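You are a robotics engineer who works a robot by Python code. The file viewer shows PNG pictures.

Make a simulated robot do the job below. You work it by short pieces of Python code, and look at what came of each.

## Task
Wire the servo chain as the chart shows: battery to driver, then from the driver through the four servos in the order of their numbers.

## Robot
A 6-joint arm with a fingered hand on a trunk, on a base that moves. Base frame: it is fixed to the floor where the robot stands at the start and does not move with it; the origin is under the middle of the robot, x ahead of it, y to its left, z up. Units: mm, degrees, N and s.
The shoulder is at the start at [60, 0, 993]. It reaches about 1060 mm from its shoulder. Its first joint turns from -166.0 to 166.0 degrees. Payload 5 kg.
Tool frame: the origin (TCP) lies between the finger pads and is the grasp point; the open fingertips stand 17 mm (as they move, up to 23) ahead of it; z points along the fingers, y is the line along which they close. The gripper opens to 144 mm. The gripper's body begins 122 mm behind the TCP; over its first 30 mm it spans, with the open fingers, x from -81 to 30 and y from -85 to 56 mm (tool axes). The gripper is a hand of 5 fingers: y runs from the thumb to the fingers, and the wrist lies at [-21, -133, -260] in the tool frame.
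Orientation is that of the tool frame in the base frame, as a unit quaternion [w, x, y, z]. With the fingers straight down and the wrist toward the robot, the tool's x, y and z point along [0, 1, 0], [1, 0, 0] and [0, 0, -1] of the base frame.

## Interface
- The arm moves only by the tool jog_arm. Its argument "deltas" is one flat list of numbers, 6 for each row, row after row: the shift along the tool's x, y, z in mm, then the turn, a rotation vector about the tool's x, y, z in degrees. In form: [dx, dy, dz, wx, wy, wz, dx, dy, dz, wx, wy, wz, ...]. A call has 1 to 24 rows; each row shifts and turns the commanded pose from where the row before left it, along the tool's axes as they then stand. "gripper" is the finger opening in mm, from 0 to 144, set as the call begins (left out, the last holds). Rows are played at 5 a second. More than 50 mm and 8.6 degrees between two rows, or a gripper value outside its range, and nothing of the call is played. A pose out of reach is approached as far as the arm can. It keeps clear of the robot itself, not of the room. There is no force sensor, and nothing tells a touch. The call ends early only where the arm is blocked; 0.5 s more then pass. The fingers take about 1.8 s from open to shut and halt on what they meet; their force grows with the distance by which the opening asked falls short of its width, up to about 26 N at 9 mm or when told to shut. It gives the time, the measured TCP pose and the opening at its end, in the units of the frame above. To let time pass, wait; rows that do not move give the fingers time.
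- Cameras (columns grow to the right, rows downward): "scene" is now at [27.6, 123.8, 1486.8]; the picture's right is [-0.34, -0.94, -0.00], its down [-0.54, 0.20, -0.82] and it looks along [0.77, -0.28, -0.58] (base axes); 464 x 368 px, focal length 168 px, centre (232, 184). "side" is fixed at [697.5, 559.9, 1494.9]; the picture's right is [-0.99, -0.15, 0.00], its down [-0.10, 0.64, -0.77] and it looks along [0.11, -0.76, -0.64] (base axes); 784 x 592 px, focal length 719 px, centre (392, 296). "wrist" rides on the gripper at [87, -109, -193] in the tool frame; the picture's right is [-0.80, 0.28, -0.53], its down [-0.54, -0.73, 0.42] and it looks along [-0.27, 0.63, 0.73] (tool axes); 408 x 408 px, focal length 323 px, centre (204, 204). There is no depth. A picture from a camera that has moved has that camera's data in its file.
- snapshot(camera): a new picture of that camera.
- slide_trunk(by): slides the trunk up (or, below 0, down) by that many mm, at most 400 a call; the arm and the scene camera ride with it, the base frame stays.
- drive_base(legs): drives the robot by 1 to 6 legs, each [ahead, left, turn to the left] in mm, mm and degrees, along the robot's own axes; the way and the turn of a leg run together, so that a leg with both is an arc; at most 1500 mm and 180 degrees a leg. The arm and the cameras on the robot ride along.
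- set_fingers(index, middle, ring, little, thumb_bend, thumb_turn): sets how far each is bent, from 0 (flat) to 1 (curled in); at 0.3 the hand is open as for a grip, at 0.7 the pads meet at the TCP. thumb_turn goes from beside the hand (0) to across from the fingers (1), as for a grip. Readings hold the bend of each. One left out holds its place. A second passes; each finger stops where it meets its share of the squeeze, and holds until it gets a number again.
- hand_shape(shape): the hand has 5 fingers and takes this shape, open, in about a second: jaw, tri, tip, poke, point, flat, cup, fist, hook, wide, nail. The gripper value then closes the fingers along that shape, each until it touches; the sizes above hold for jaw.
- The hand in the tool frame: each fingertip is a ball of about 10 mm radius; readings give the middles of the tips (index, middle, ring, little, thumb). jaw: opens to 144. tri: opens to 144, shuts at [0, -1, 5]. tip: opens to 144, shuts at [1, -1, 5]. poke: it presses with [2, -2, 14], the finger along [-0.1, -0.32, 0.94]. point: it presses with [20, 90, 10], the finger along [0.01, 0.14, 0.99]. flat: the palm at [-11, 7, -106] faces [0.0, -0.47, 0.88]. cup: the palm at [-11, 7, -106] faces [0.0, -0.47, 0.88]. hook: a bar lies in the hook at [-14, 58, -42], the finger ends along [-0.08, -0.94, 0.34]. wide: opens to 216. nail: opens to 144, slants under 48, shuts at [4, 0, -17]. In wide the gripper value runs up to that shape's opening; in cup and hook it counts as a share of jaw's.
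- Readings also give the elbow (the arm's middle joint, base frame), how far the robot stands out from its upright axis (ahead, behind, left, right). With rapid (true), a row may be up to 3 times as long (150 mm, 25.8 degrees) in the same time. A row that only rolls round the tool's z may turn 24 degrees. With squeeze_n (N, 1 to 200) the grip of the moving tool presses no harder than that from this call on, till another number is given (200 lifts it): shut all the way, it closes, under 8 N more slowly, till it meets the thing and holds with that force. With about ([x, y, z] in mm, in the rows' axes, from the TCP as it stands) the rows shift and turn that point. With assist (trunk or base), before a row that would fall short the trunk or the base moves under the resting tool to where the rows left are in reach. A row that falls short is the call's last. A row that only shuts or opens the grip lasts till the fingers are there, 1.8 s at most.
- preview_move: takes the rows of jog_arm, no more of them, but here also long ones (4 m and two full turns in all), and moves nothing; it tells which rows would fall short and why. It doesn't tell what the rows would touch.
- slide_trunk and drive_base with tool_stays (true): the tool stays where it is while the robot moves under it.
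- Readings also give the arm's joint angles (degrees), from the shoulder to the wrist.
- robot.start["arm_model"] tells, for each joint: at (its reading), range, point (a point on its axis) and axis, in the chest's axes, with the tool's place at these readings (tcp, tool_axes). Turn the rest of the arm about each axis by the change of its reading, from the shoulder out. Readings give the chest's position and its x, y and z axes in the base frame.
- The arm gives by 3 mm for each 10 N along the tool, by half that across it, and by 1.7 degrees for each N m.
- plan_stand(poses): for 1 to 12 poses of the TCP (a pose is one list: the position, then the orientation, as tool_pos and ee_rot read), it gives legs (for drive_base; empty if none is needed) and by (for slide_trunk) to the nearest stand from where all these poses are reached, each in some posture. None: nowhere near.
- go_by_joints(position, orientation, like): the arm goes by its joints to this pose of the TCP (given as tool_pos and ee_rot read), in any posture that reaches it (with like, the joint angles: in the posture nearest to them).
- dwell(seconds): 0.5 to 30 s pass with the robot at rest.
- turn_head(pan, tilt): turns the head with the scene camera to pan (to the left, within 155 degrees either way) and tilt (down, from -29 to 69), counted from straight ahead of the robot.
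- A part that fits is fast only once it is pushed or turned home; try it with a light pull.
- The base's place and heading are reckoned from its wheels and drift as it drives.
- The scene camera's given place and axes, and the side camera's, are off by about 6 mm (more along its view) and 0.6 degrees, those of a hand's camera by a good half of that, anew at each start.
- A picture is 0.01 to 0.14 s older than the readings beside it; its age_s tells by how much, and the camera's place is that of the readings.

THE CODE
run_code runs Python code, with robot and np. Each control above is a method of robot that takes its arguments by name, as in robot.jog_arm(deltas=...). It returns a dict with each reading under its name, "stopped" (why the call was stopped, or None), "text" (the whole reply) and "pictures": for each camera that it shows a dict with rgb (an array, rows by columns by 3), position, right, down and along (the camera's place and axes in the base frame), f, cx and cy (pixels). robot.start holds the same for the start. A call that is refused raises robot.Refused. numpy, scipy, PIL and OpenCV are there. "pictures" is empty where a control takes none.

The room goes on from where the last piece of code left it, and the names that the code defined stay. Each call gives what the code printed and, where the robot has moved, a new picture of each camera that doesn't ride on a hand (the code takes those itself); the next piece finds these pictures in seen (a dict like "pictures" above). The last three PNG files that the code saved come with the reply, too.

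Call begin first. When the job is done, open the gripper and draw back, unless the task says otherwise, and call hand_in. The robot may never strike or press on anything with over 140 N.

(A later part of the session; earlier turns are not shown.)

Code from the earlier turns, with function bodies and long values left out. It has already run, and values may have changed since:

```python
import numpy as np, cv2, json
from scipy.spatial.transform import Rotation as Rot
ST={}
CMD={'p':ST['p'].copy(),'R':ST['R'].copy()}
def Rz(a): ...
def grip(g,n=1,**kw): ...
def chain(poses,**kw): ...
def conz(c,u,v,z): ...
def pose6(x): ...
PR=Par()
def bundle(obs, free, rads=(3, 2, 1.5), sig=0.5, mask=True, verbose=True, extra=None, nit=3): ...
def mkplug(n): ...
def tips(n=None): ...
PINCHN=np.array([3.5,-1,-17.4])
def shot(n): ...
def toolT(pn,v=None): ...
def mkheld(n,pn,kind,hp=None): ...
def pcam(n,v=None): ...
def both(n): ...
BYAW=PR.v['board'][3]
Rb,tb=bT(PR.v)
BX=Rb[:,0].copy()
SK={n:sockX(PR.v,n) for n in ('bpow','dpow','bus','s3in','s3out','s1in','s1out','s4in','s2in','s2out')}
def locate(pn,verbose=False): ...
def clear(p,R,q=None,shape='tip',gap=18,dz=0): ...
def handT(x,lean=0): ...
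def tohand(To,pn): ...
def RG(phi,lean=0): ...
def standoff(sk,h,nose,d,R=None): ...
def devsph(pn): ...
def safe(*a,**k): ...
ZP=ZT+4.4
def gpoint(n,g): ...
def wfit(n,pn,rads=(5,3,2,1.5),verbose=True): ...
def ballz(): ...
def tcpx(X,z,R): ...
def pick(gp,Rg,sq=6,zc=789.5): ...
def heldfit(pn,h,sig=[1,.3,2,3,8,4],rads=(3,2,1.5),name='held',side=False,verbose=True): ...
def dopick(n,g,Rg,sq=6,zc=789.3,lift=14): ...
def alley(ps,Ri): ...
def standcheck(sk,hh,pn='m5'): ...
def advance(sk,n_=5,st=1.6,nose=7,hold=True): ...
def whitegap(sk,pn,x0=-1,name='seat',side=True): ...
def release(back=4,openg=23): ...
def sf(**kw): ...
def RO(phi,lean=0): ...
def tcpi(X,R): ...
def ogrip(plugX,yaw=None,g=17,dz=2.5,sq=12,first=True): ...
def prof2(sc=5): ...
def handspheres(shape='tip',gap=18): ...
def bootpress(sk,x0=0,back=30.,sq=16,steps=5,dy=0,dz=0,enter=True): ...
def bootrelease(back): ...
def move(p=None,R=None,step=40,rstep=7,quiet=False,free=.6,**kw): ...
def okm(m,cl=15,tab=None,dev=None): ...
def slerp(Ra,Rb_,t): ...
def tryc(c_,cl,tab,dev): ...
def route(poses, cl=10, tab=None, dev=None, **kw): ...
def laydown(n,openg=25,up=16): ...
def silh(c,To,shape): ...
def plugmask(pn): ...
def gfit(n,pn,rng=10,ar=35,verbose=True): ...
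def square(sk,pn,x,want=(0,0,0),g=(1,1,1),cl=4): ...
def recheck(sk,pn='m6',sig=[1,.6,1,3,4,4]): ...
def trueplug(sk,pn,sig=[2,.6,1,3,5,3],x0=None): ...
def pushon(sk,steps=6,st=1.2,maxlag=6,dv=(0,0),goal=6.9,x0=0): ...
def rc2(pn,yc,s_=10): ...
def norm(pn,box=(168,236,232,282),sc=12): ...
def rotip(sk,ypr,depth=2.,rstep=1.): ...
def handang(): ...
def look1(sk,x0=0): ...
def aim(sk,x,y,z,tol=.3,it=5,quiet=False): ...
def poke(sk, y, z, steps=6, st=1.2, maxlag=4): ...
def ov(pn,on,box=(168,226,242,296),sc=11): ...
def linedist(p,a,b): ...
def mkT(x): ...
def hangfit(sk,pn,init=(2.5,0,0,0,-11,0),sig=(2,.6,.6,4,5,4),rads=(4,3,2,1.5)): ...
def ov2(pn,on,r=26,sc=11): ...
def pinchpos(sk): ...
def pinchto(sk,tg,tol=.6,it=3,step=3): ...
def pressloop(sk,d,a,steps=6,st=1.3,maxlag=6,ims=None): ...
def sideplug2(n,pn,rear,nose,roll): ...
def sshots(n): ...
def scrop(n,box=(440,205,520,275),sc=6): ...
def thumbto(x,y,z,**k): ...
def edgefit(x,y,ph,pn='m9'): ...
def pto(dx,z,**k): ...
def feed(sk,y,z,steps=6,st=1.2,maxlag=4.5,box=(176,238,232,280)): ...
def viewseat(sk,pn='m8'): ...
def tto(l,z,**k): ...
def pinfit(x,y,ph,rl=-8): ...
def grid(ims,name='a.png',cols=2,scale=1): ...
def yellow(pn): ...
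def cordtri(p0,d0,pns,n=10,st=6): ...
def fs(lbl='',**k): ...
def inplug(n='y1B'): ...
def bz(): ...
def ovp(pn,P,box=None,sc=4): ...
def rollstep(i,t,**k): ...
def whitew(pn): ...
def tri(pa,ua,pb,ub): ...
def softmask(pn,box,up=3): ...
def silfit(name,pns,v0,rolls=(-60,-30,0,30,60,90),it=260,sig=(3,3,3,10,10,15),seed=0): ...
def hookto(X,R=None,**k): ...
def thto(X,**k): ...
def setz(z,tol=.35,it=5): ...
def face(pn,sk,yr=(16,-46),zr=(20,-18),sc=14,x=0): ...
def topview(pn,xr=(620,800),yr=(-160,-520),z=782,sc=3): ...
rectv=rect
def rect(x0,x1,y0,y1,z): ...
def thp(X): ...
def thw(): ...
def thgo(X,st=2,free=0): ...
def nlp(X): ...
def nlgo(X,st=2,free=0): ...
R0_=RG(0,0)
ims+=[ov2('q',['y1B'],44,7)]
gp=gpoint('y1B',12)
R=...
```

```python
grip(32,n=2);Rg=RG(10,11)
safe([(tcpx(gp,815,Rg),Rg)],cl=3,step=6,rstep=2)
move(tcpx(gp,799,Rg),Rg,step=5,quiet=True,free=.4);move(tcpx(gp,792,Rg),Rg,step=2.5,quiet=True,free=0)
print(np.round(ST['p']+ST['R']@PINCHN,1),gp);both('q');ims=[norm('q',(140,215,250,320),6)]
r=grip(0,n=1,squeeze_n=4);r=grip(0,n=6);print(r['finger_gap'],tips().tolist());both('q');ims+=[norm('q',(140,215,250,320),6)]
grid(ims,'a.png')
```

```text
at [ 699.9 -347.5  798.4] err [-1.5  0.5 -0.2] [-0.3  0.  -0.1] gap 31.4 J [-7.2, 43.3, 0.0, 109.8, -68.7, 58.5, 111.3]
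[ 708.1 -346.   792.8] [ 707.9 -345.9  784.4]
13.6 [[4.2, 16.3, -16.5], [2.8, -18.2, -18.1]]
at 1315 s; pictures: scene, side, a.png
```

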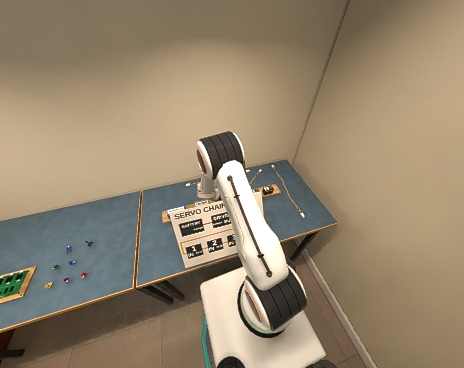

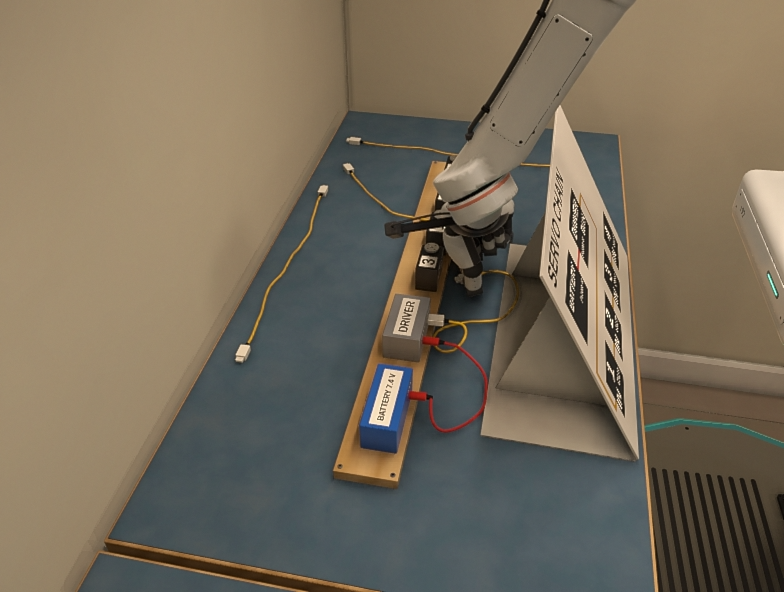

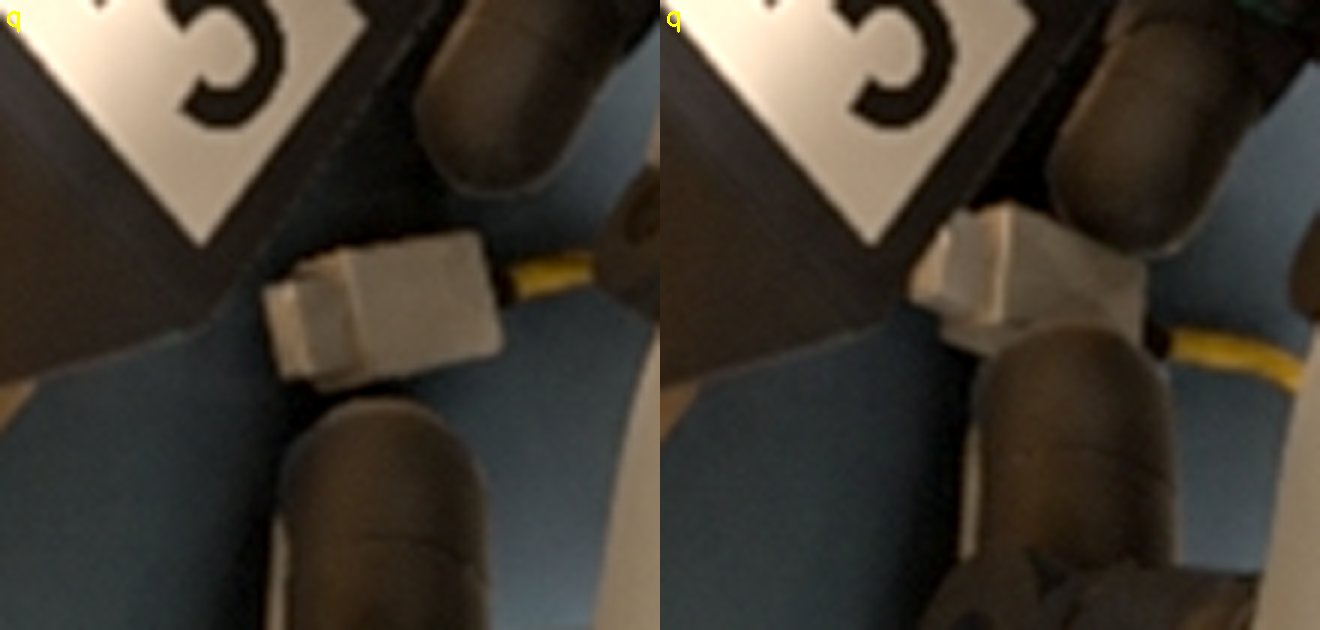

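```python
X=ST['p']+ST['R']@PINCHN
Rg=RG(-10,11);tgt=np.array([709.,-352,793.5])
print(chain([(tcpx(tgt,793.5,Rg),Rg)])[0][0],clear(tcpx(tgt,793.5,Rg),Rg,None,'nail',26))
move(CMD['p']+[0,0,1.5],quiet=True,free=0)
safe([(tcpx(tgt,794,Rg),Rg)],cl=2,tab=-5,step=3,rstep=2)
setz(792.6);both('q');ims=[norm('q',(140,215,250,320),6)]
grip(26,n=3);move(CMD['p']+[0,0,22],step=5,quiet=True)
R0_=RG(-2,2);safe([(tcpx([706,-352],825,R0_),R0_)],cl=3,step=6,rstep=2)
both('q');locate('q');devsph('q');PR.v['y1B'][:4]=[721,-351,ZP,10];gfit('y1B','q');ims+=[ov2('q',['y1B'],44,7)]
grid(ims,'a.png')
```

```text
{'chart': 10, 'dev': 2, 'table': 2, 'wall': 174, 'rwall': 468, 'jump': 3, 'err': np.float64(0.0), 'j6': 60} {'chart': 10, 'dev': 2, 'table': 3, 'wall': 174, 'rwall': 468}
at [ 702.4 -352.2  777. ] err [ 0.2 -0.4 -0.6] [-0.  -0.2  0.1] gap 11.4 J [-5.1, 50.0, 0.0, 99.8, -58.6, 68.2, 112.5]
ballz 792.33 cmd-meas [-1.  -0.5  0.7]
at [ 701.9 -351.8  807.5] err [ 0.   1.1 -0.2] [ 0.2  0.3 -0.3] gap 27.2 J [-6.3, 40.7, 0.0, 112.5, -66.7, 56.8, 125.1]
  search [ 716.  -346.3  784.4   31.     0.     0. ] 401.0
  y1B @ q [ 716.4 -346.1  784.4   32.2    0.     0. ]
at 1324 s; pictures: scene, side, a.png
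```

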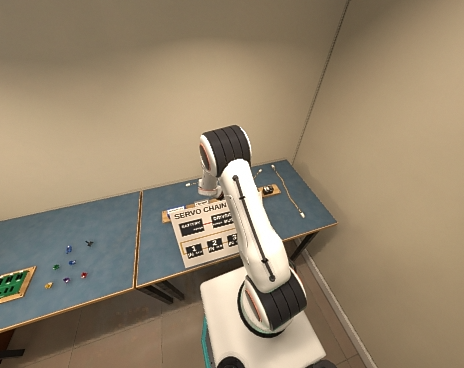

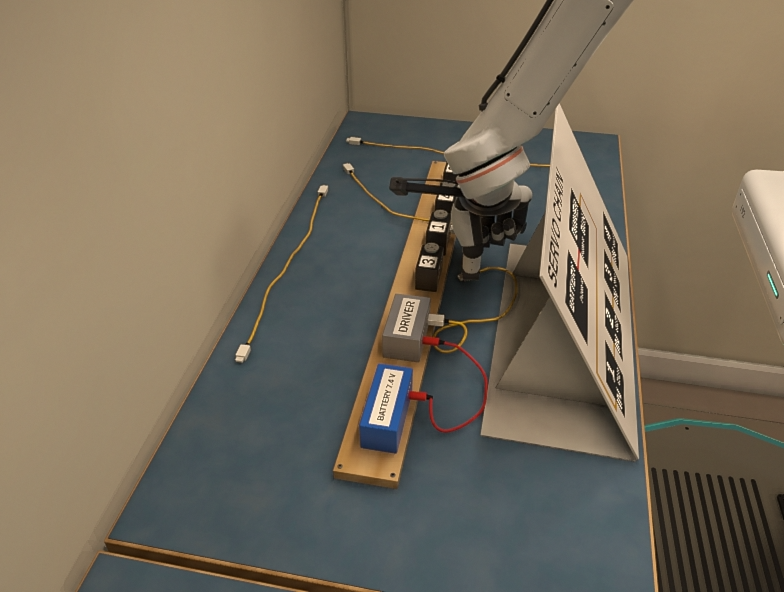

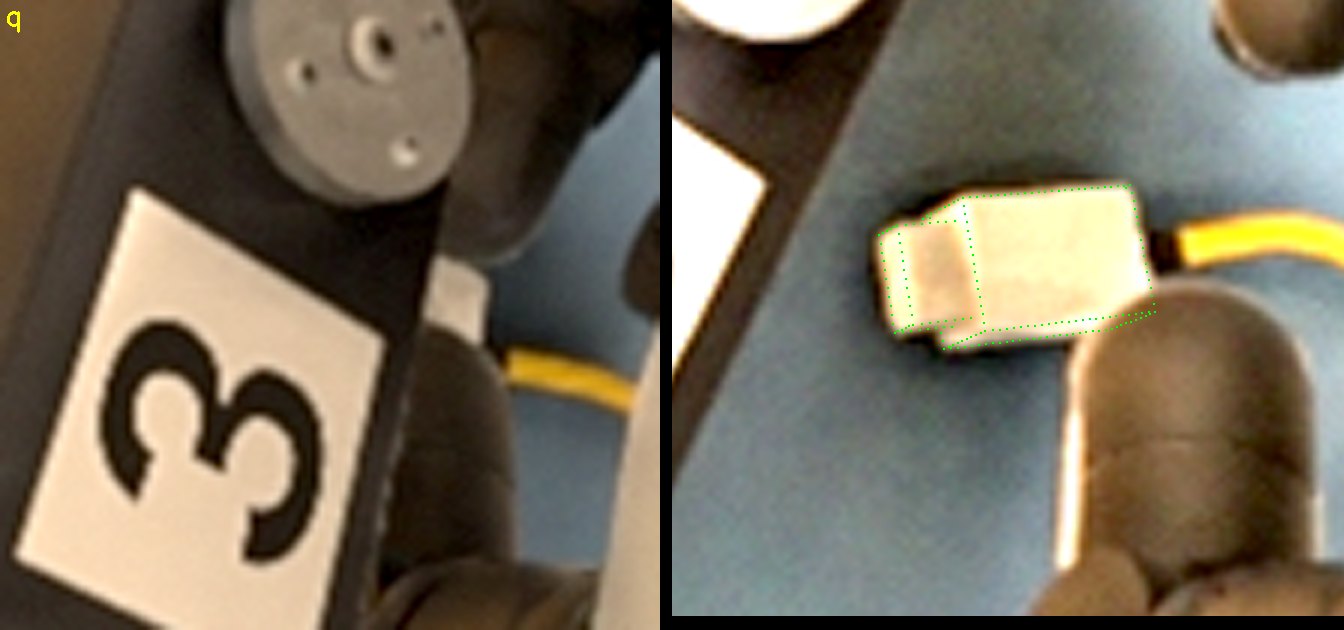

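```python
for g in (15,17):
  gp=gpoint('y1B',g);print(gp)
  for yaw in (0,4,8):
    for L_ in (5,7,9,11):
        R=RG(yaw,L_);m=chain([(tcpx(gp,790,R),R)])[0][0];print((yaw,L_,m['chart'],m['dev']),end=' ')
    print()
for yaw in (-3,-8,-13):
    print(yaw,[(L_,clear(tcpx(SK['s3out']-BX*19,824.5,RG(yaw,L_)),RG(yaw,L_),None,'nail',10)['dev']) for L_ in (0,4,8,11)])
```

```text
[ 703.7 -354.1  784.4]
(0, 5, 4, 23) (0, 7, 10, 22) (0, 9, 12, 20) (0, 11, 15, 18) 
(4, 5, -3, 20) (4, 7, 4, 18) (4, 9, 11, 16) (4, 11, 15, 14) 
(8, 5, -10, 17) (8, 7, -4, 14) (8, 9, 3, 12) (8, 11, 10, 10) 
[ 702.  -355.1  784.4]
(0, 5, 3, 25) (0, 7, 8, 23) (0, 9, 10, 21) (0, 11, 13, 19) 
(4, 5, -5, 22) (4, 7, 2, 20) (4, 9, 9, 17) (4, 11, 13, 15) 
(8, 5, -11, 18) (8, 7, -5, 16) (8, 9, 1, 14) (8, 11, 8, 12) 
-3 [(0, 6), (4, 6), (8, 4), (11, 3)]
-8 [(0, 2), (4, 1), (8, -1), (11, -2)]
-13 [(0, -2), (4, -3), (8, -4), (11, -5)]
at 1324 s; pictures: none, as the robot has not moved
```

```python
Rg=RG(3,7.5);gp=gpoint('y1B',16);grip(28,n=2)
safe([(tcpx(gp,812,Rg),Rg)],cl=3,step=6,rstep=2)
move(tcpx(gp,798,Rg),Rg,step=5,quiet=True,free=.4);move(tcpx(gp,789,Rg),Rg,step=2.5,quiet=True,free=0);print(ballz())
r=grip(0,n=1,squeeze_n=6);r=grip(0,n=6);print(r['finger_gap'],tips().tolist())
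shot('g0');locate('g0');devsph('g0');PR.v['y1B'][:4]=[*(gp[:2]+Rz(10)[:2,0]*16),ZP,10];gfit('y1B','g0',rng=3,ar=10);h0=tohand(pose6(PR.v['y1B']),'g0');print('in hand',np.round(h0,1));ims=[ov2('g0',['y1B'],30,9)]
move(CMD['p']+[0,0,16],step=4,quiet=True,free=0);shot('g1');locate('g1');devsph('g1');heldfit('g1',h0);ims+=[norm('g0',(160,235,235,295),8),norm('g1',(160,235,235,295),8)]
grid(ims,'a.png',3)
```

```text
at [ 697.3 -355.4  794.9] err [ 0.1  0.5 -0.3] [-0.1  0.3  0.2] gap 27.6 J [-6.0, 43.3, 0.0, 110.6, -67.4, 57.9, 117.4]
792.3159020153613
14.1 [[3.9, 17.9, -17.0], [3.1, -15.4, -19.2]]
  search [ 720.6 -353.3  784.4   -8.     0.     0. ] -191.0
  y1B @ g0 [ 720.7 -353.5  784.4   -1.2    0.     0. ]
in hand [21.7 -0.1 12.5 -4.1 -7.4  0.6]
  held@ g1 [21.4, -0.1, 12.2, -1.5, -9.7, -0.0] +- [0.2, 0.3, 0.5, 1.1, 1.3, 2.5] gap 11.6
at 1332 s; pictures: scene, side, a.png
```

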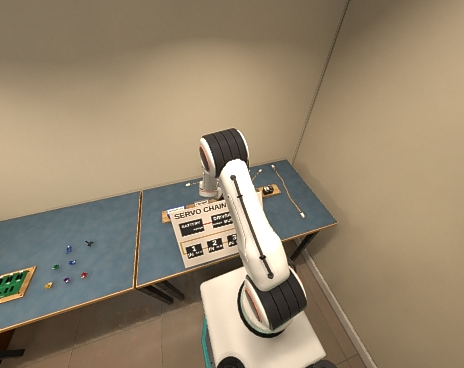

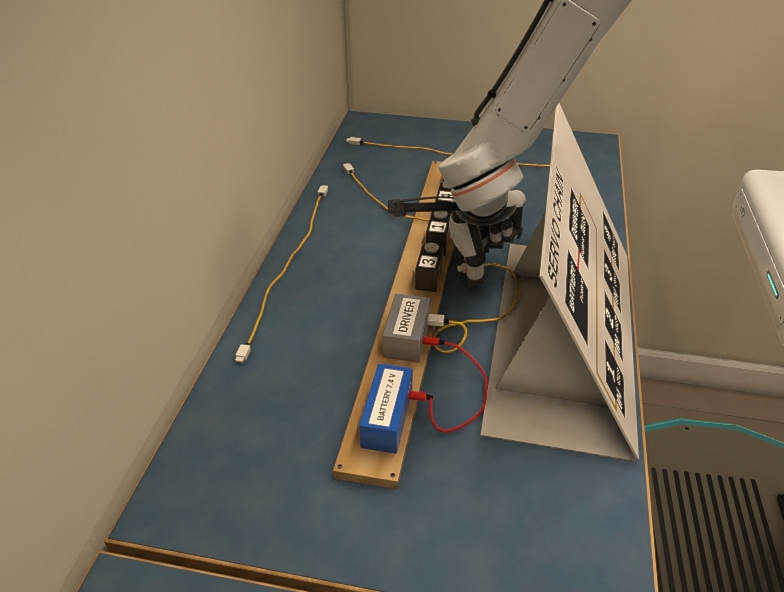

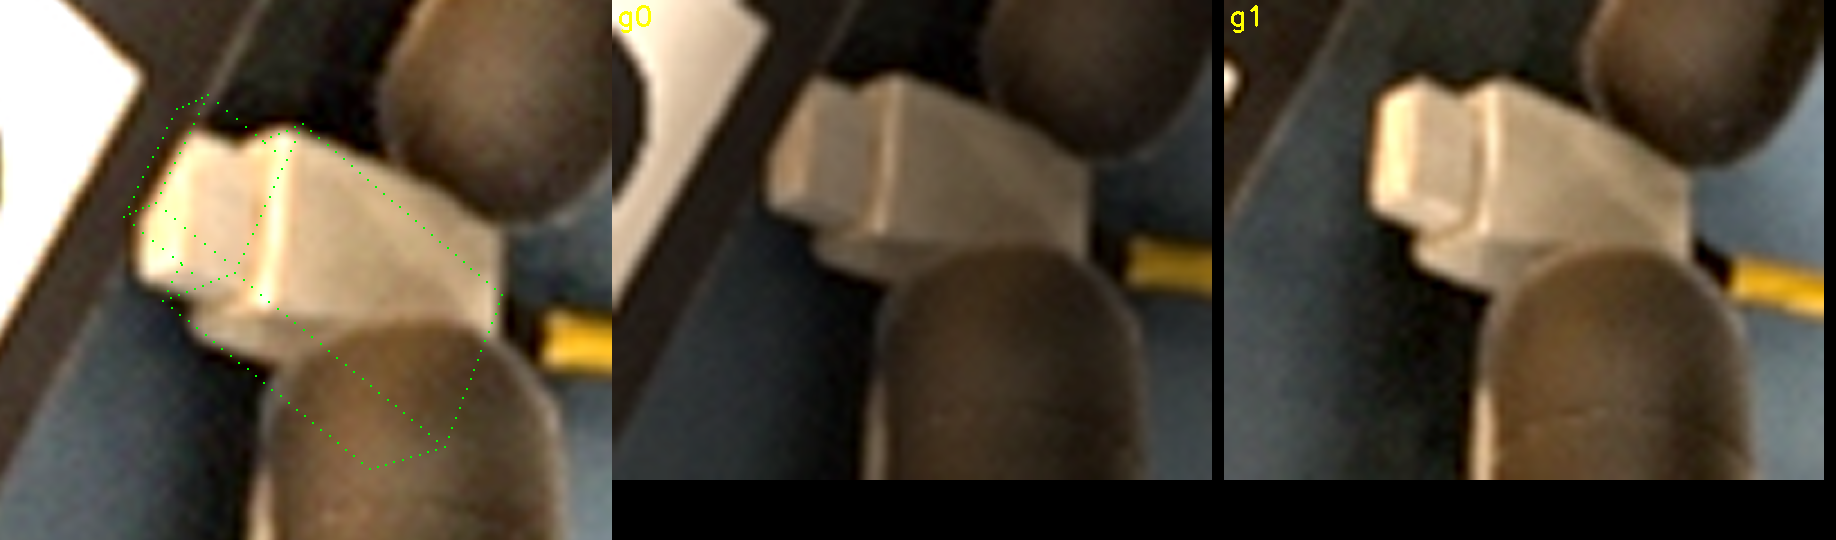

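```python
PR.add('y1B',[719.5,-350.5,ZP,19,0,0],[4,4,.01,10,.01,.01]);mkplug('y1B');wfit('y1B','g0',(3,2,1.5));h0=tohand(pose6(PR.v['y1B']),'g0');print(np.round(h0,1))
heldfit('g1',h0,sig=[1,.6,1,3,4,3]);o=mkheld('held','g1','white')
grid([ov2('g0',['y1B'],30,9),ov('g1',[o[1]],(160,235,235,295),9)],'a.png',3)
```

```text
y1B @ g0 [ 719.8 -352.1  784.4   20.3    0.     0. ]
[20.8  1.3 12.3 17.6 -7.1 -2.2]
  held@ g1 [20.9, 1.7, 12.1, 15.3, -9.7, -0.6] +- [0.3, 0.4, 0.6, 0.8, 0.9, 1.9] gap 11.6
at 1332 s; pictures: a.png
```

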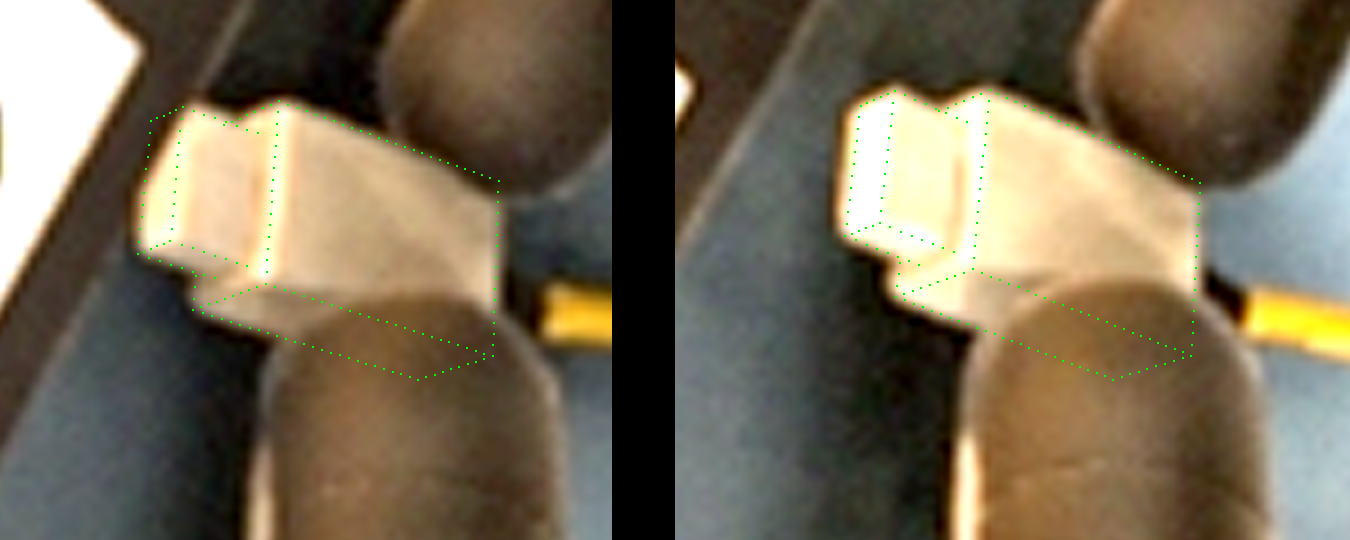

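```python
hh=PR.v['held'].copy();Rh,th_=handT(hh)
def Rins(hh,roll=True):
    h=hh.copy()
    if not roll: h[5]=0
    return Rb@handT(h)[0].T
Ri=Rins(hh);print(np.round(Rot.from_matrix(RG(BYAW).T@Ri).as_rotvec(degrees=True),1))
for s in ('s3in','s3out'):
    print(s,[(d,(lambda m:(m['chart'],m['dev']))(chain([(standoff(s,hh,7,d,Ri),Ri)])[0][0])) for d in (14,5,0,-4,-6)])
```

```text
[-0.8 -9.8 15.3]
s3in [(14, (10, 5)), (5, (12, -3)), (0, (13, -7)), (-4, (14, -8)), (-6, (14, -9))]
s3out [(14, (11, 5)), (5, (14, -3)), (0, (15, -7)), (-4, (16, -8)), (-6, (17, -9))]
at 1332 s; pictures: none, as the robot has not moved
```

```python
R1=RG(0,10);R2=RG(-5,9)
safe([(tcpx([712,-350],850,R1),R1),(tcpx([735,-335],895,R1),R1)],cl=3,step=8,rstep=2);both('q');ims=[scrop('Sq',(340,170,540,370),4)]
safe([(tcpx([820,-320],890,R1),R1)],cl=5,step=8,rstep=2);both('q');ims+=[scrop('Sq',(340,170,540,370),4)]
print(clear(tcpx([890,-305],795,R2),R2,None,'nail',25),clear(tcpx([890,-305],795,R1),R1,None,'nail',25))
grid(ims,'a.png')
```

```text
at [ 729.5 -336.9  879.5] err [ 1.  -0.9  1. ] [ 0.2 -0.2 -0.1] gap 0.0 J [-7.3, 37.5, 0.0, 103.0, -61.2, 72.4, 101.0]
at [ 814.2 -321.1  871.9] err [ 0.7 -0.1 -1.6] [ 0.1  0.1 -0.1] gap 0.0 J [-7.8, 48.7, 0.0, 83.2, -61.4, 81.2, 92.0]
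{'chart': 183, 'dev': 19, 'table': 5, 'wall': 11, 'rwall': 526} {'chart': 186, 'dev': 23, 'table': 5, 'wall': 19, 'rwall': 526}
at 1339 s; pictures: scene, side, a.png
```

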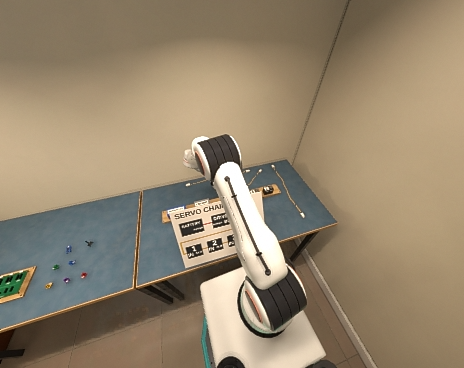

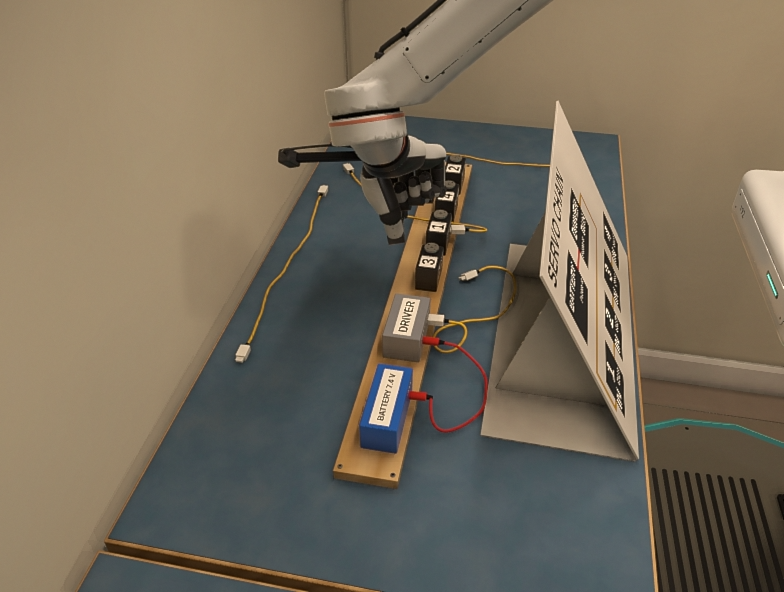

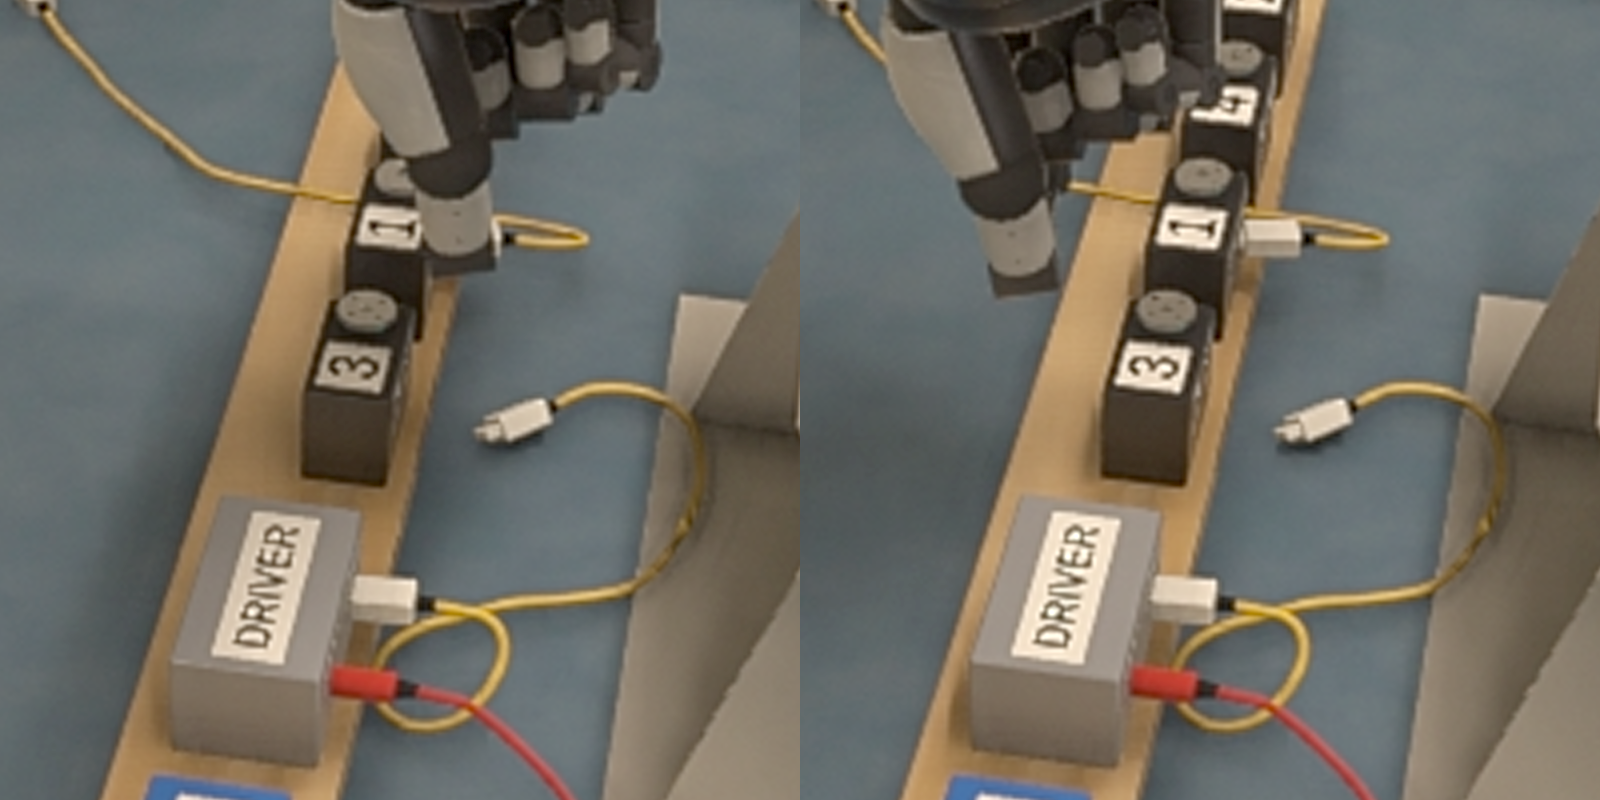

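```python
grip(25,n=2)
R1=RG(0,8);R0_=RG(-2,4)
safe([(tcpx([725,-345],890,R1),R1),(tcpx([703,-352],838,R0_),R0_)],cl=3,step=10,rstep=2)
both('q');locate('q');devsph('q')
grid([norm('q',(120,215,250,330),6),scrop('Sq',(440,245,530,325),9)],'a.png')
```

```text
at [ 697.4 -352.   819.4] err [-0.9  0.8 -1.5] [ 0.  -0.1  0.2] gap 25.4 J [-6.1, 39.1, 0.0, 112.7, -65.4, 58.6, 121.0]
at 1344 s; pictures: scene, side, a.png
```

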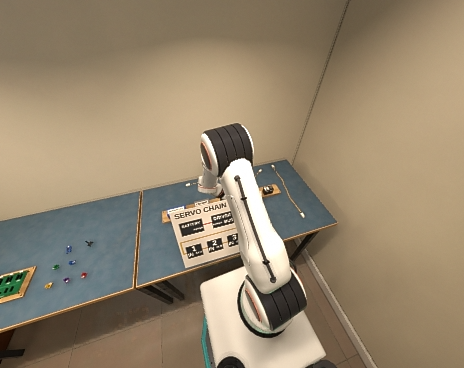

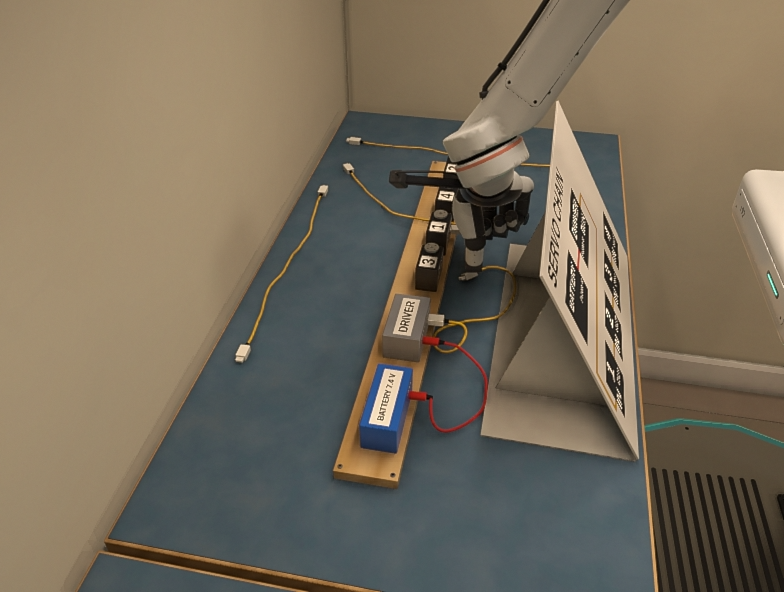

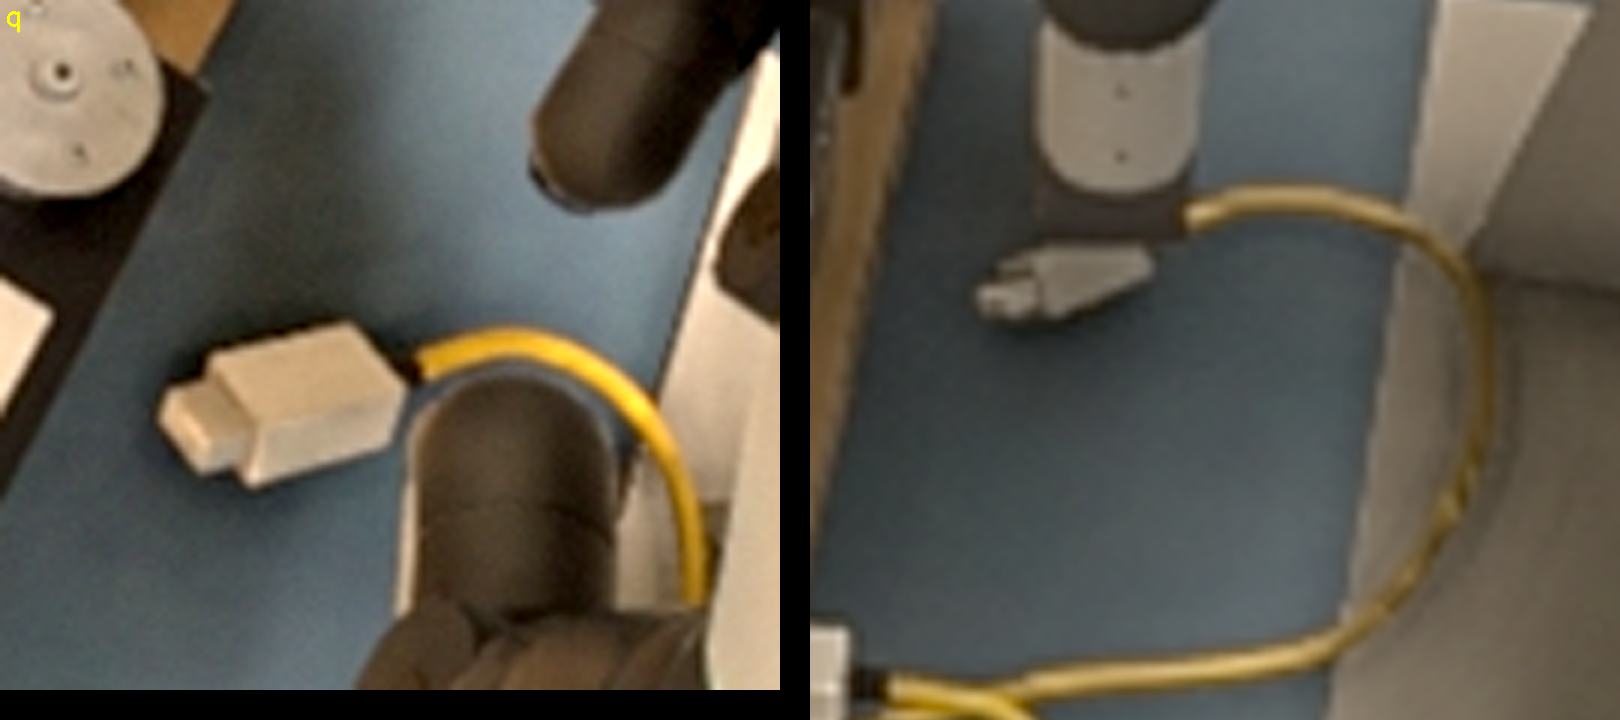

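```python
X=conz(pcam('q'),120+228/6,215+415/6,789);print(X)
for ro in (30,45):
    PR.add('y1B',[X[0],X[1],787.5,40,3,ro],[4,4,1.5,8,6,10]);mkplug('y1B')
    bundle([('q','y1B'),('Sq','y1B')],['y1B'],rads=(4,3,2,1.5),verbose=False);print(np.round(PR.v['y1B'],1))
grid([ov2('q',['y1B'],34,9),ov2('Sq',['y1B'],24,11)],'a.png')
```

```text
[ 716.1 -340.6  789. ]
[ 715.  -340.9  786.8   39.7    1.3   32.3]
[ 715.  -340.9  786.8   39.7    1.4   33.1]
at 1344 s; pictures: a.png
```

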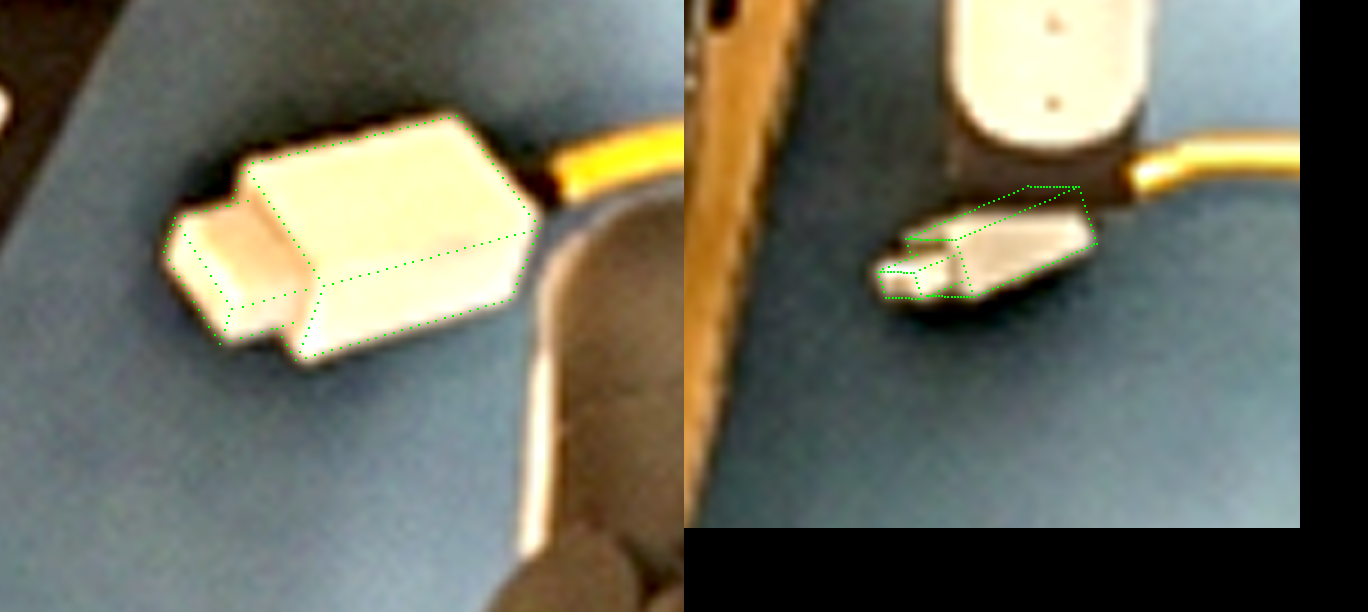

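```python
ims=[norm(n,(160,232,235,292),8) for n in ('k41','k154','k77','k102','k124','k177')]
grid(ims,'a.png',3)
ims=[rectv(n,s,xr=(-38,4),yr=(-14,16),sc=14) for n,s in (('k46','bus'),('k156','s1out'),('k79','s1in'),('k105','s1in'),('k124','s1in'),('k179','s1in'))]
grid(ims,'b.png',3)
```

```text
at 1344 s; pictures: a.png, b.png
```

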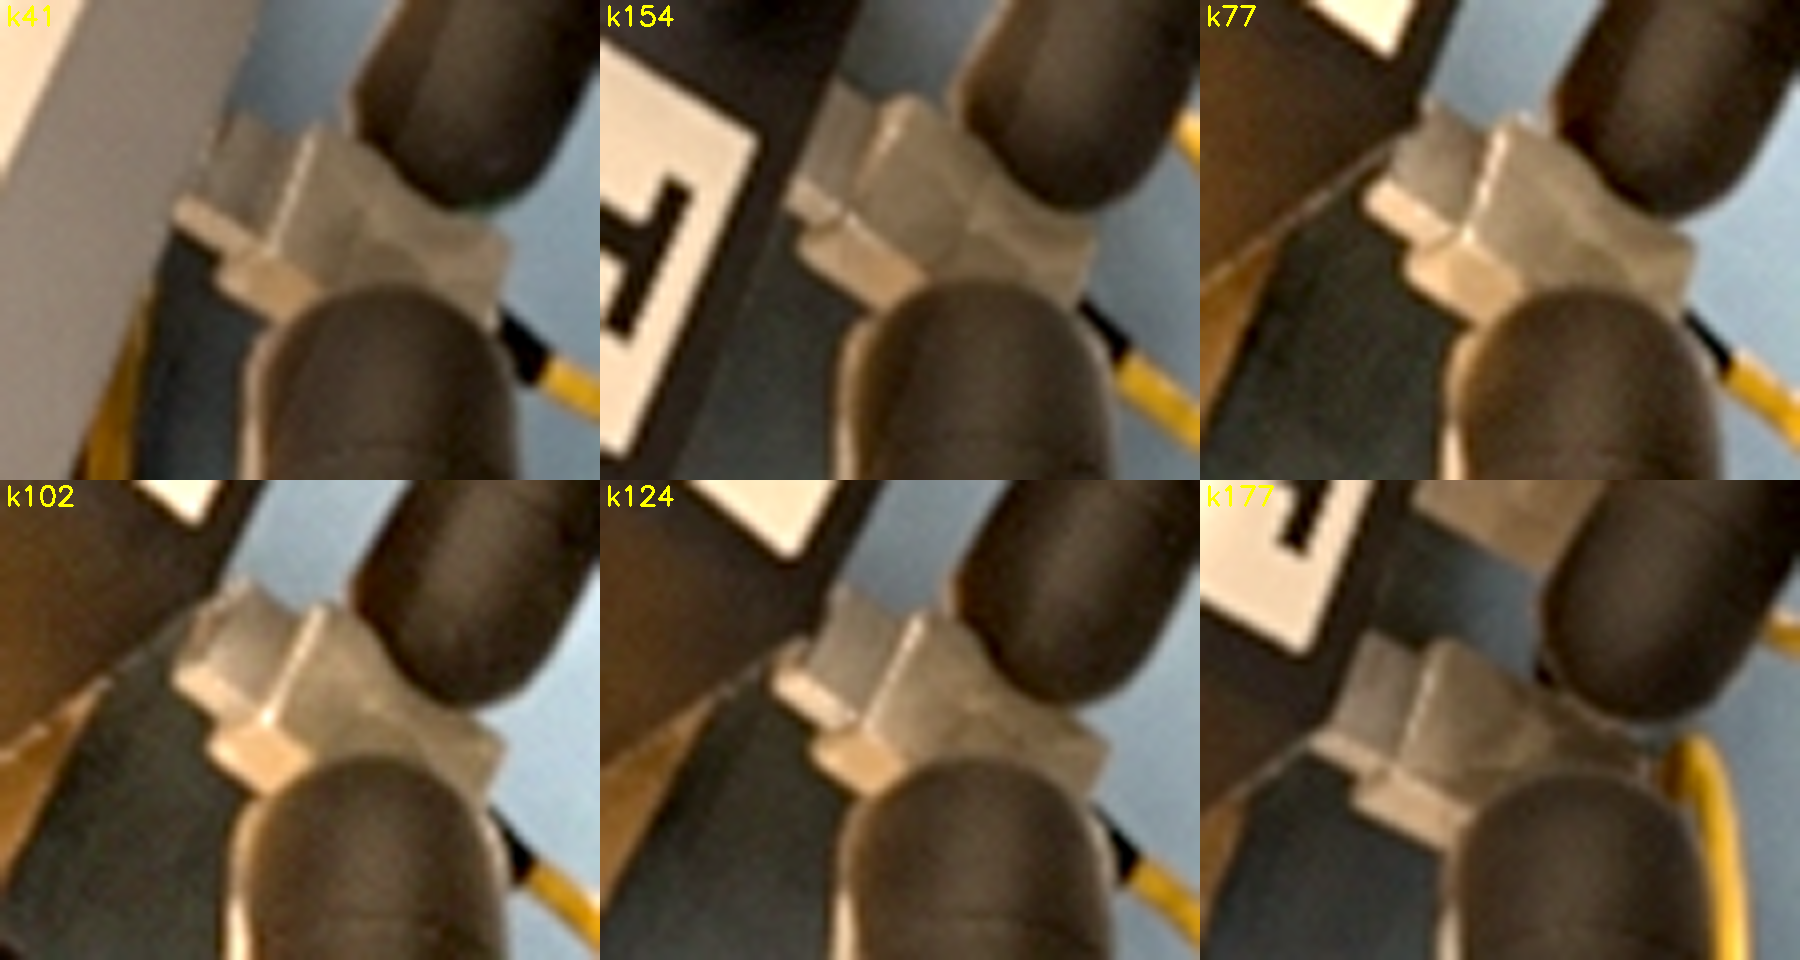

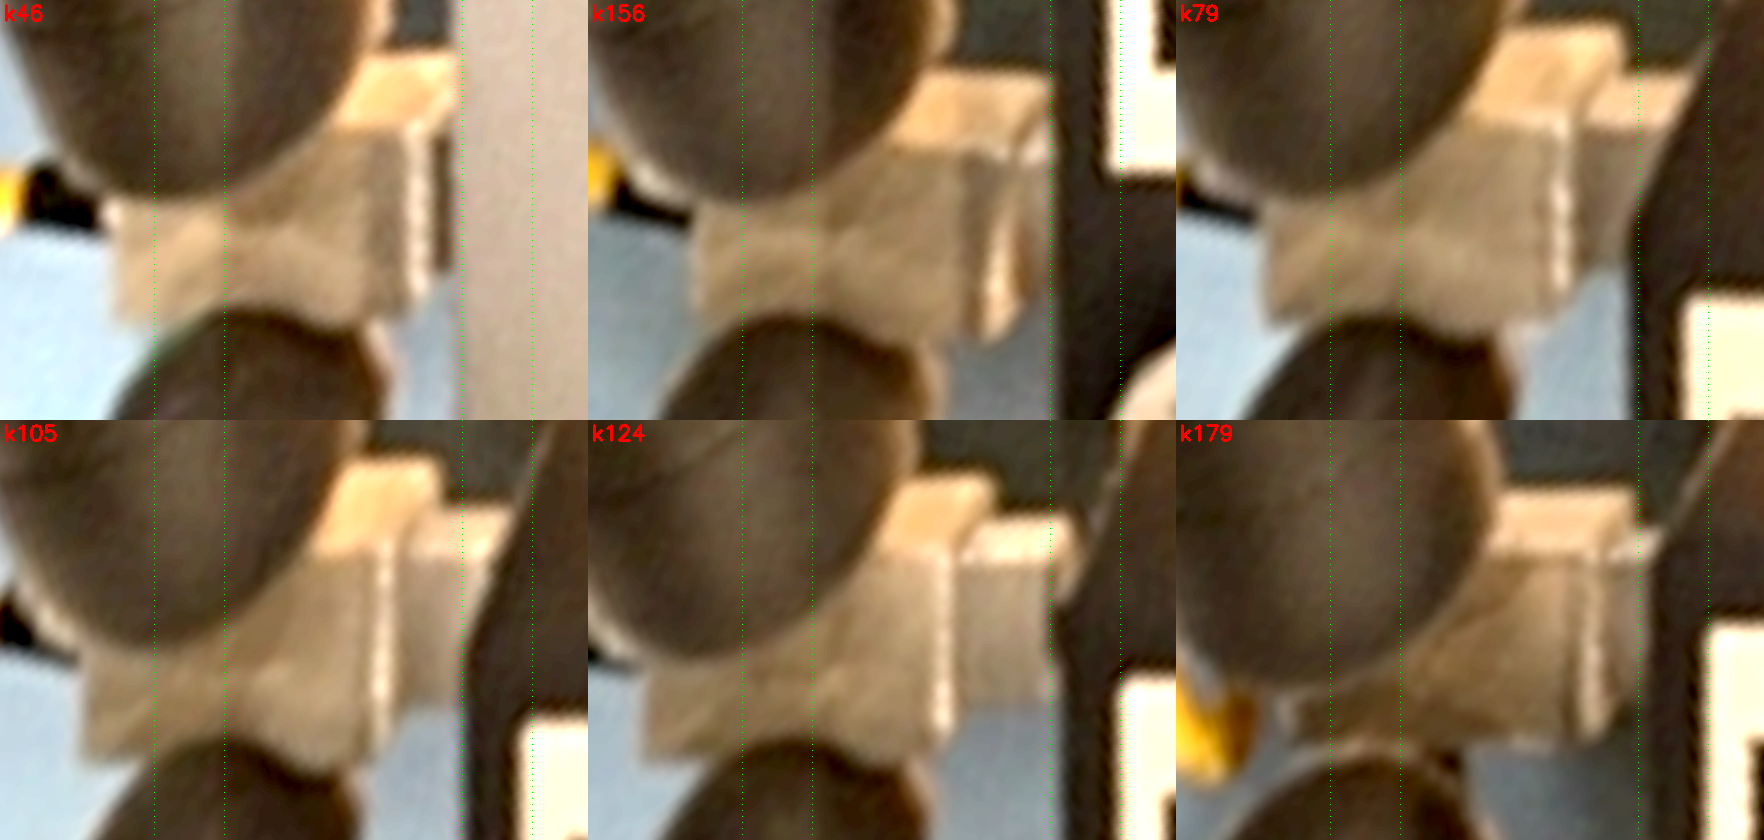

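```python
for n,s,side,top in (('k46','bus',5.3,14.3),('k156','s1out',5.7,13.6),('k79','s1in',6.8,14.6),('k105','s1in',6.8,14.7),('k124','s1in',5.8,14.7),('k179','s1in',4.7,13.4)):
    d=Rb.T@(pcam(n)[0]-SK[s]-Rb@[-10,4,4.4]);al=np.degrees(np.arctan2(d[1],d[2]))
    hr=Rot.from_matrix(RG(BYAW).T@toolT(n)[0]).as_rotvec(degrees=True)
    ph=np.degrees(np.arctan2(side/8.8,top/14.2))-al;sc_=np.hypot(side/8.8,top/14.2)*np.cos(np.radians(al))
    print(n,'view',round(al,1),'hand rot',np.round(hr,1),'roll',round(ph,1),'scale',round(sc_,3))
```

```text
k46 view 31.5 hand rot [ 0.  -0.1 -1. ] roll -0.6 scale 1.001
k156 view 31.3 hand rot [-0.1  0.7 -0.6] roll 2.7 scale 0.988
k79 view 41.0 hand rot [-8.5 -1.2 -2.7] roll -4.1 scale 0.971
k105 view 41.3 hand rot [-8.1 -1.4 -6.4] roll -4.6 scale 0.97
k124 view 36.1 hand rot [-3.1 -1.  -6.6] roll -3.6 scale 0.991
k179 view 28.4 hand rot [0.1 2.9 1.9] roll 1.1 scale 0.954
at 1344 s; pictures: none, as the robot has not moved
```

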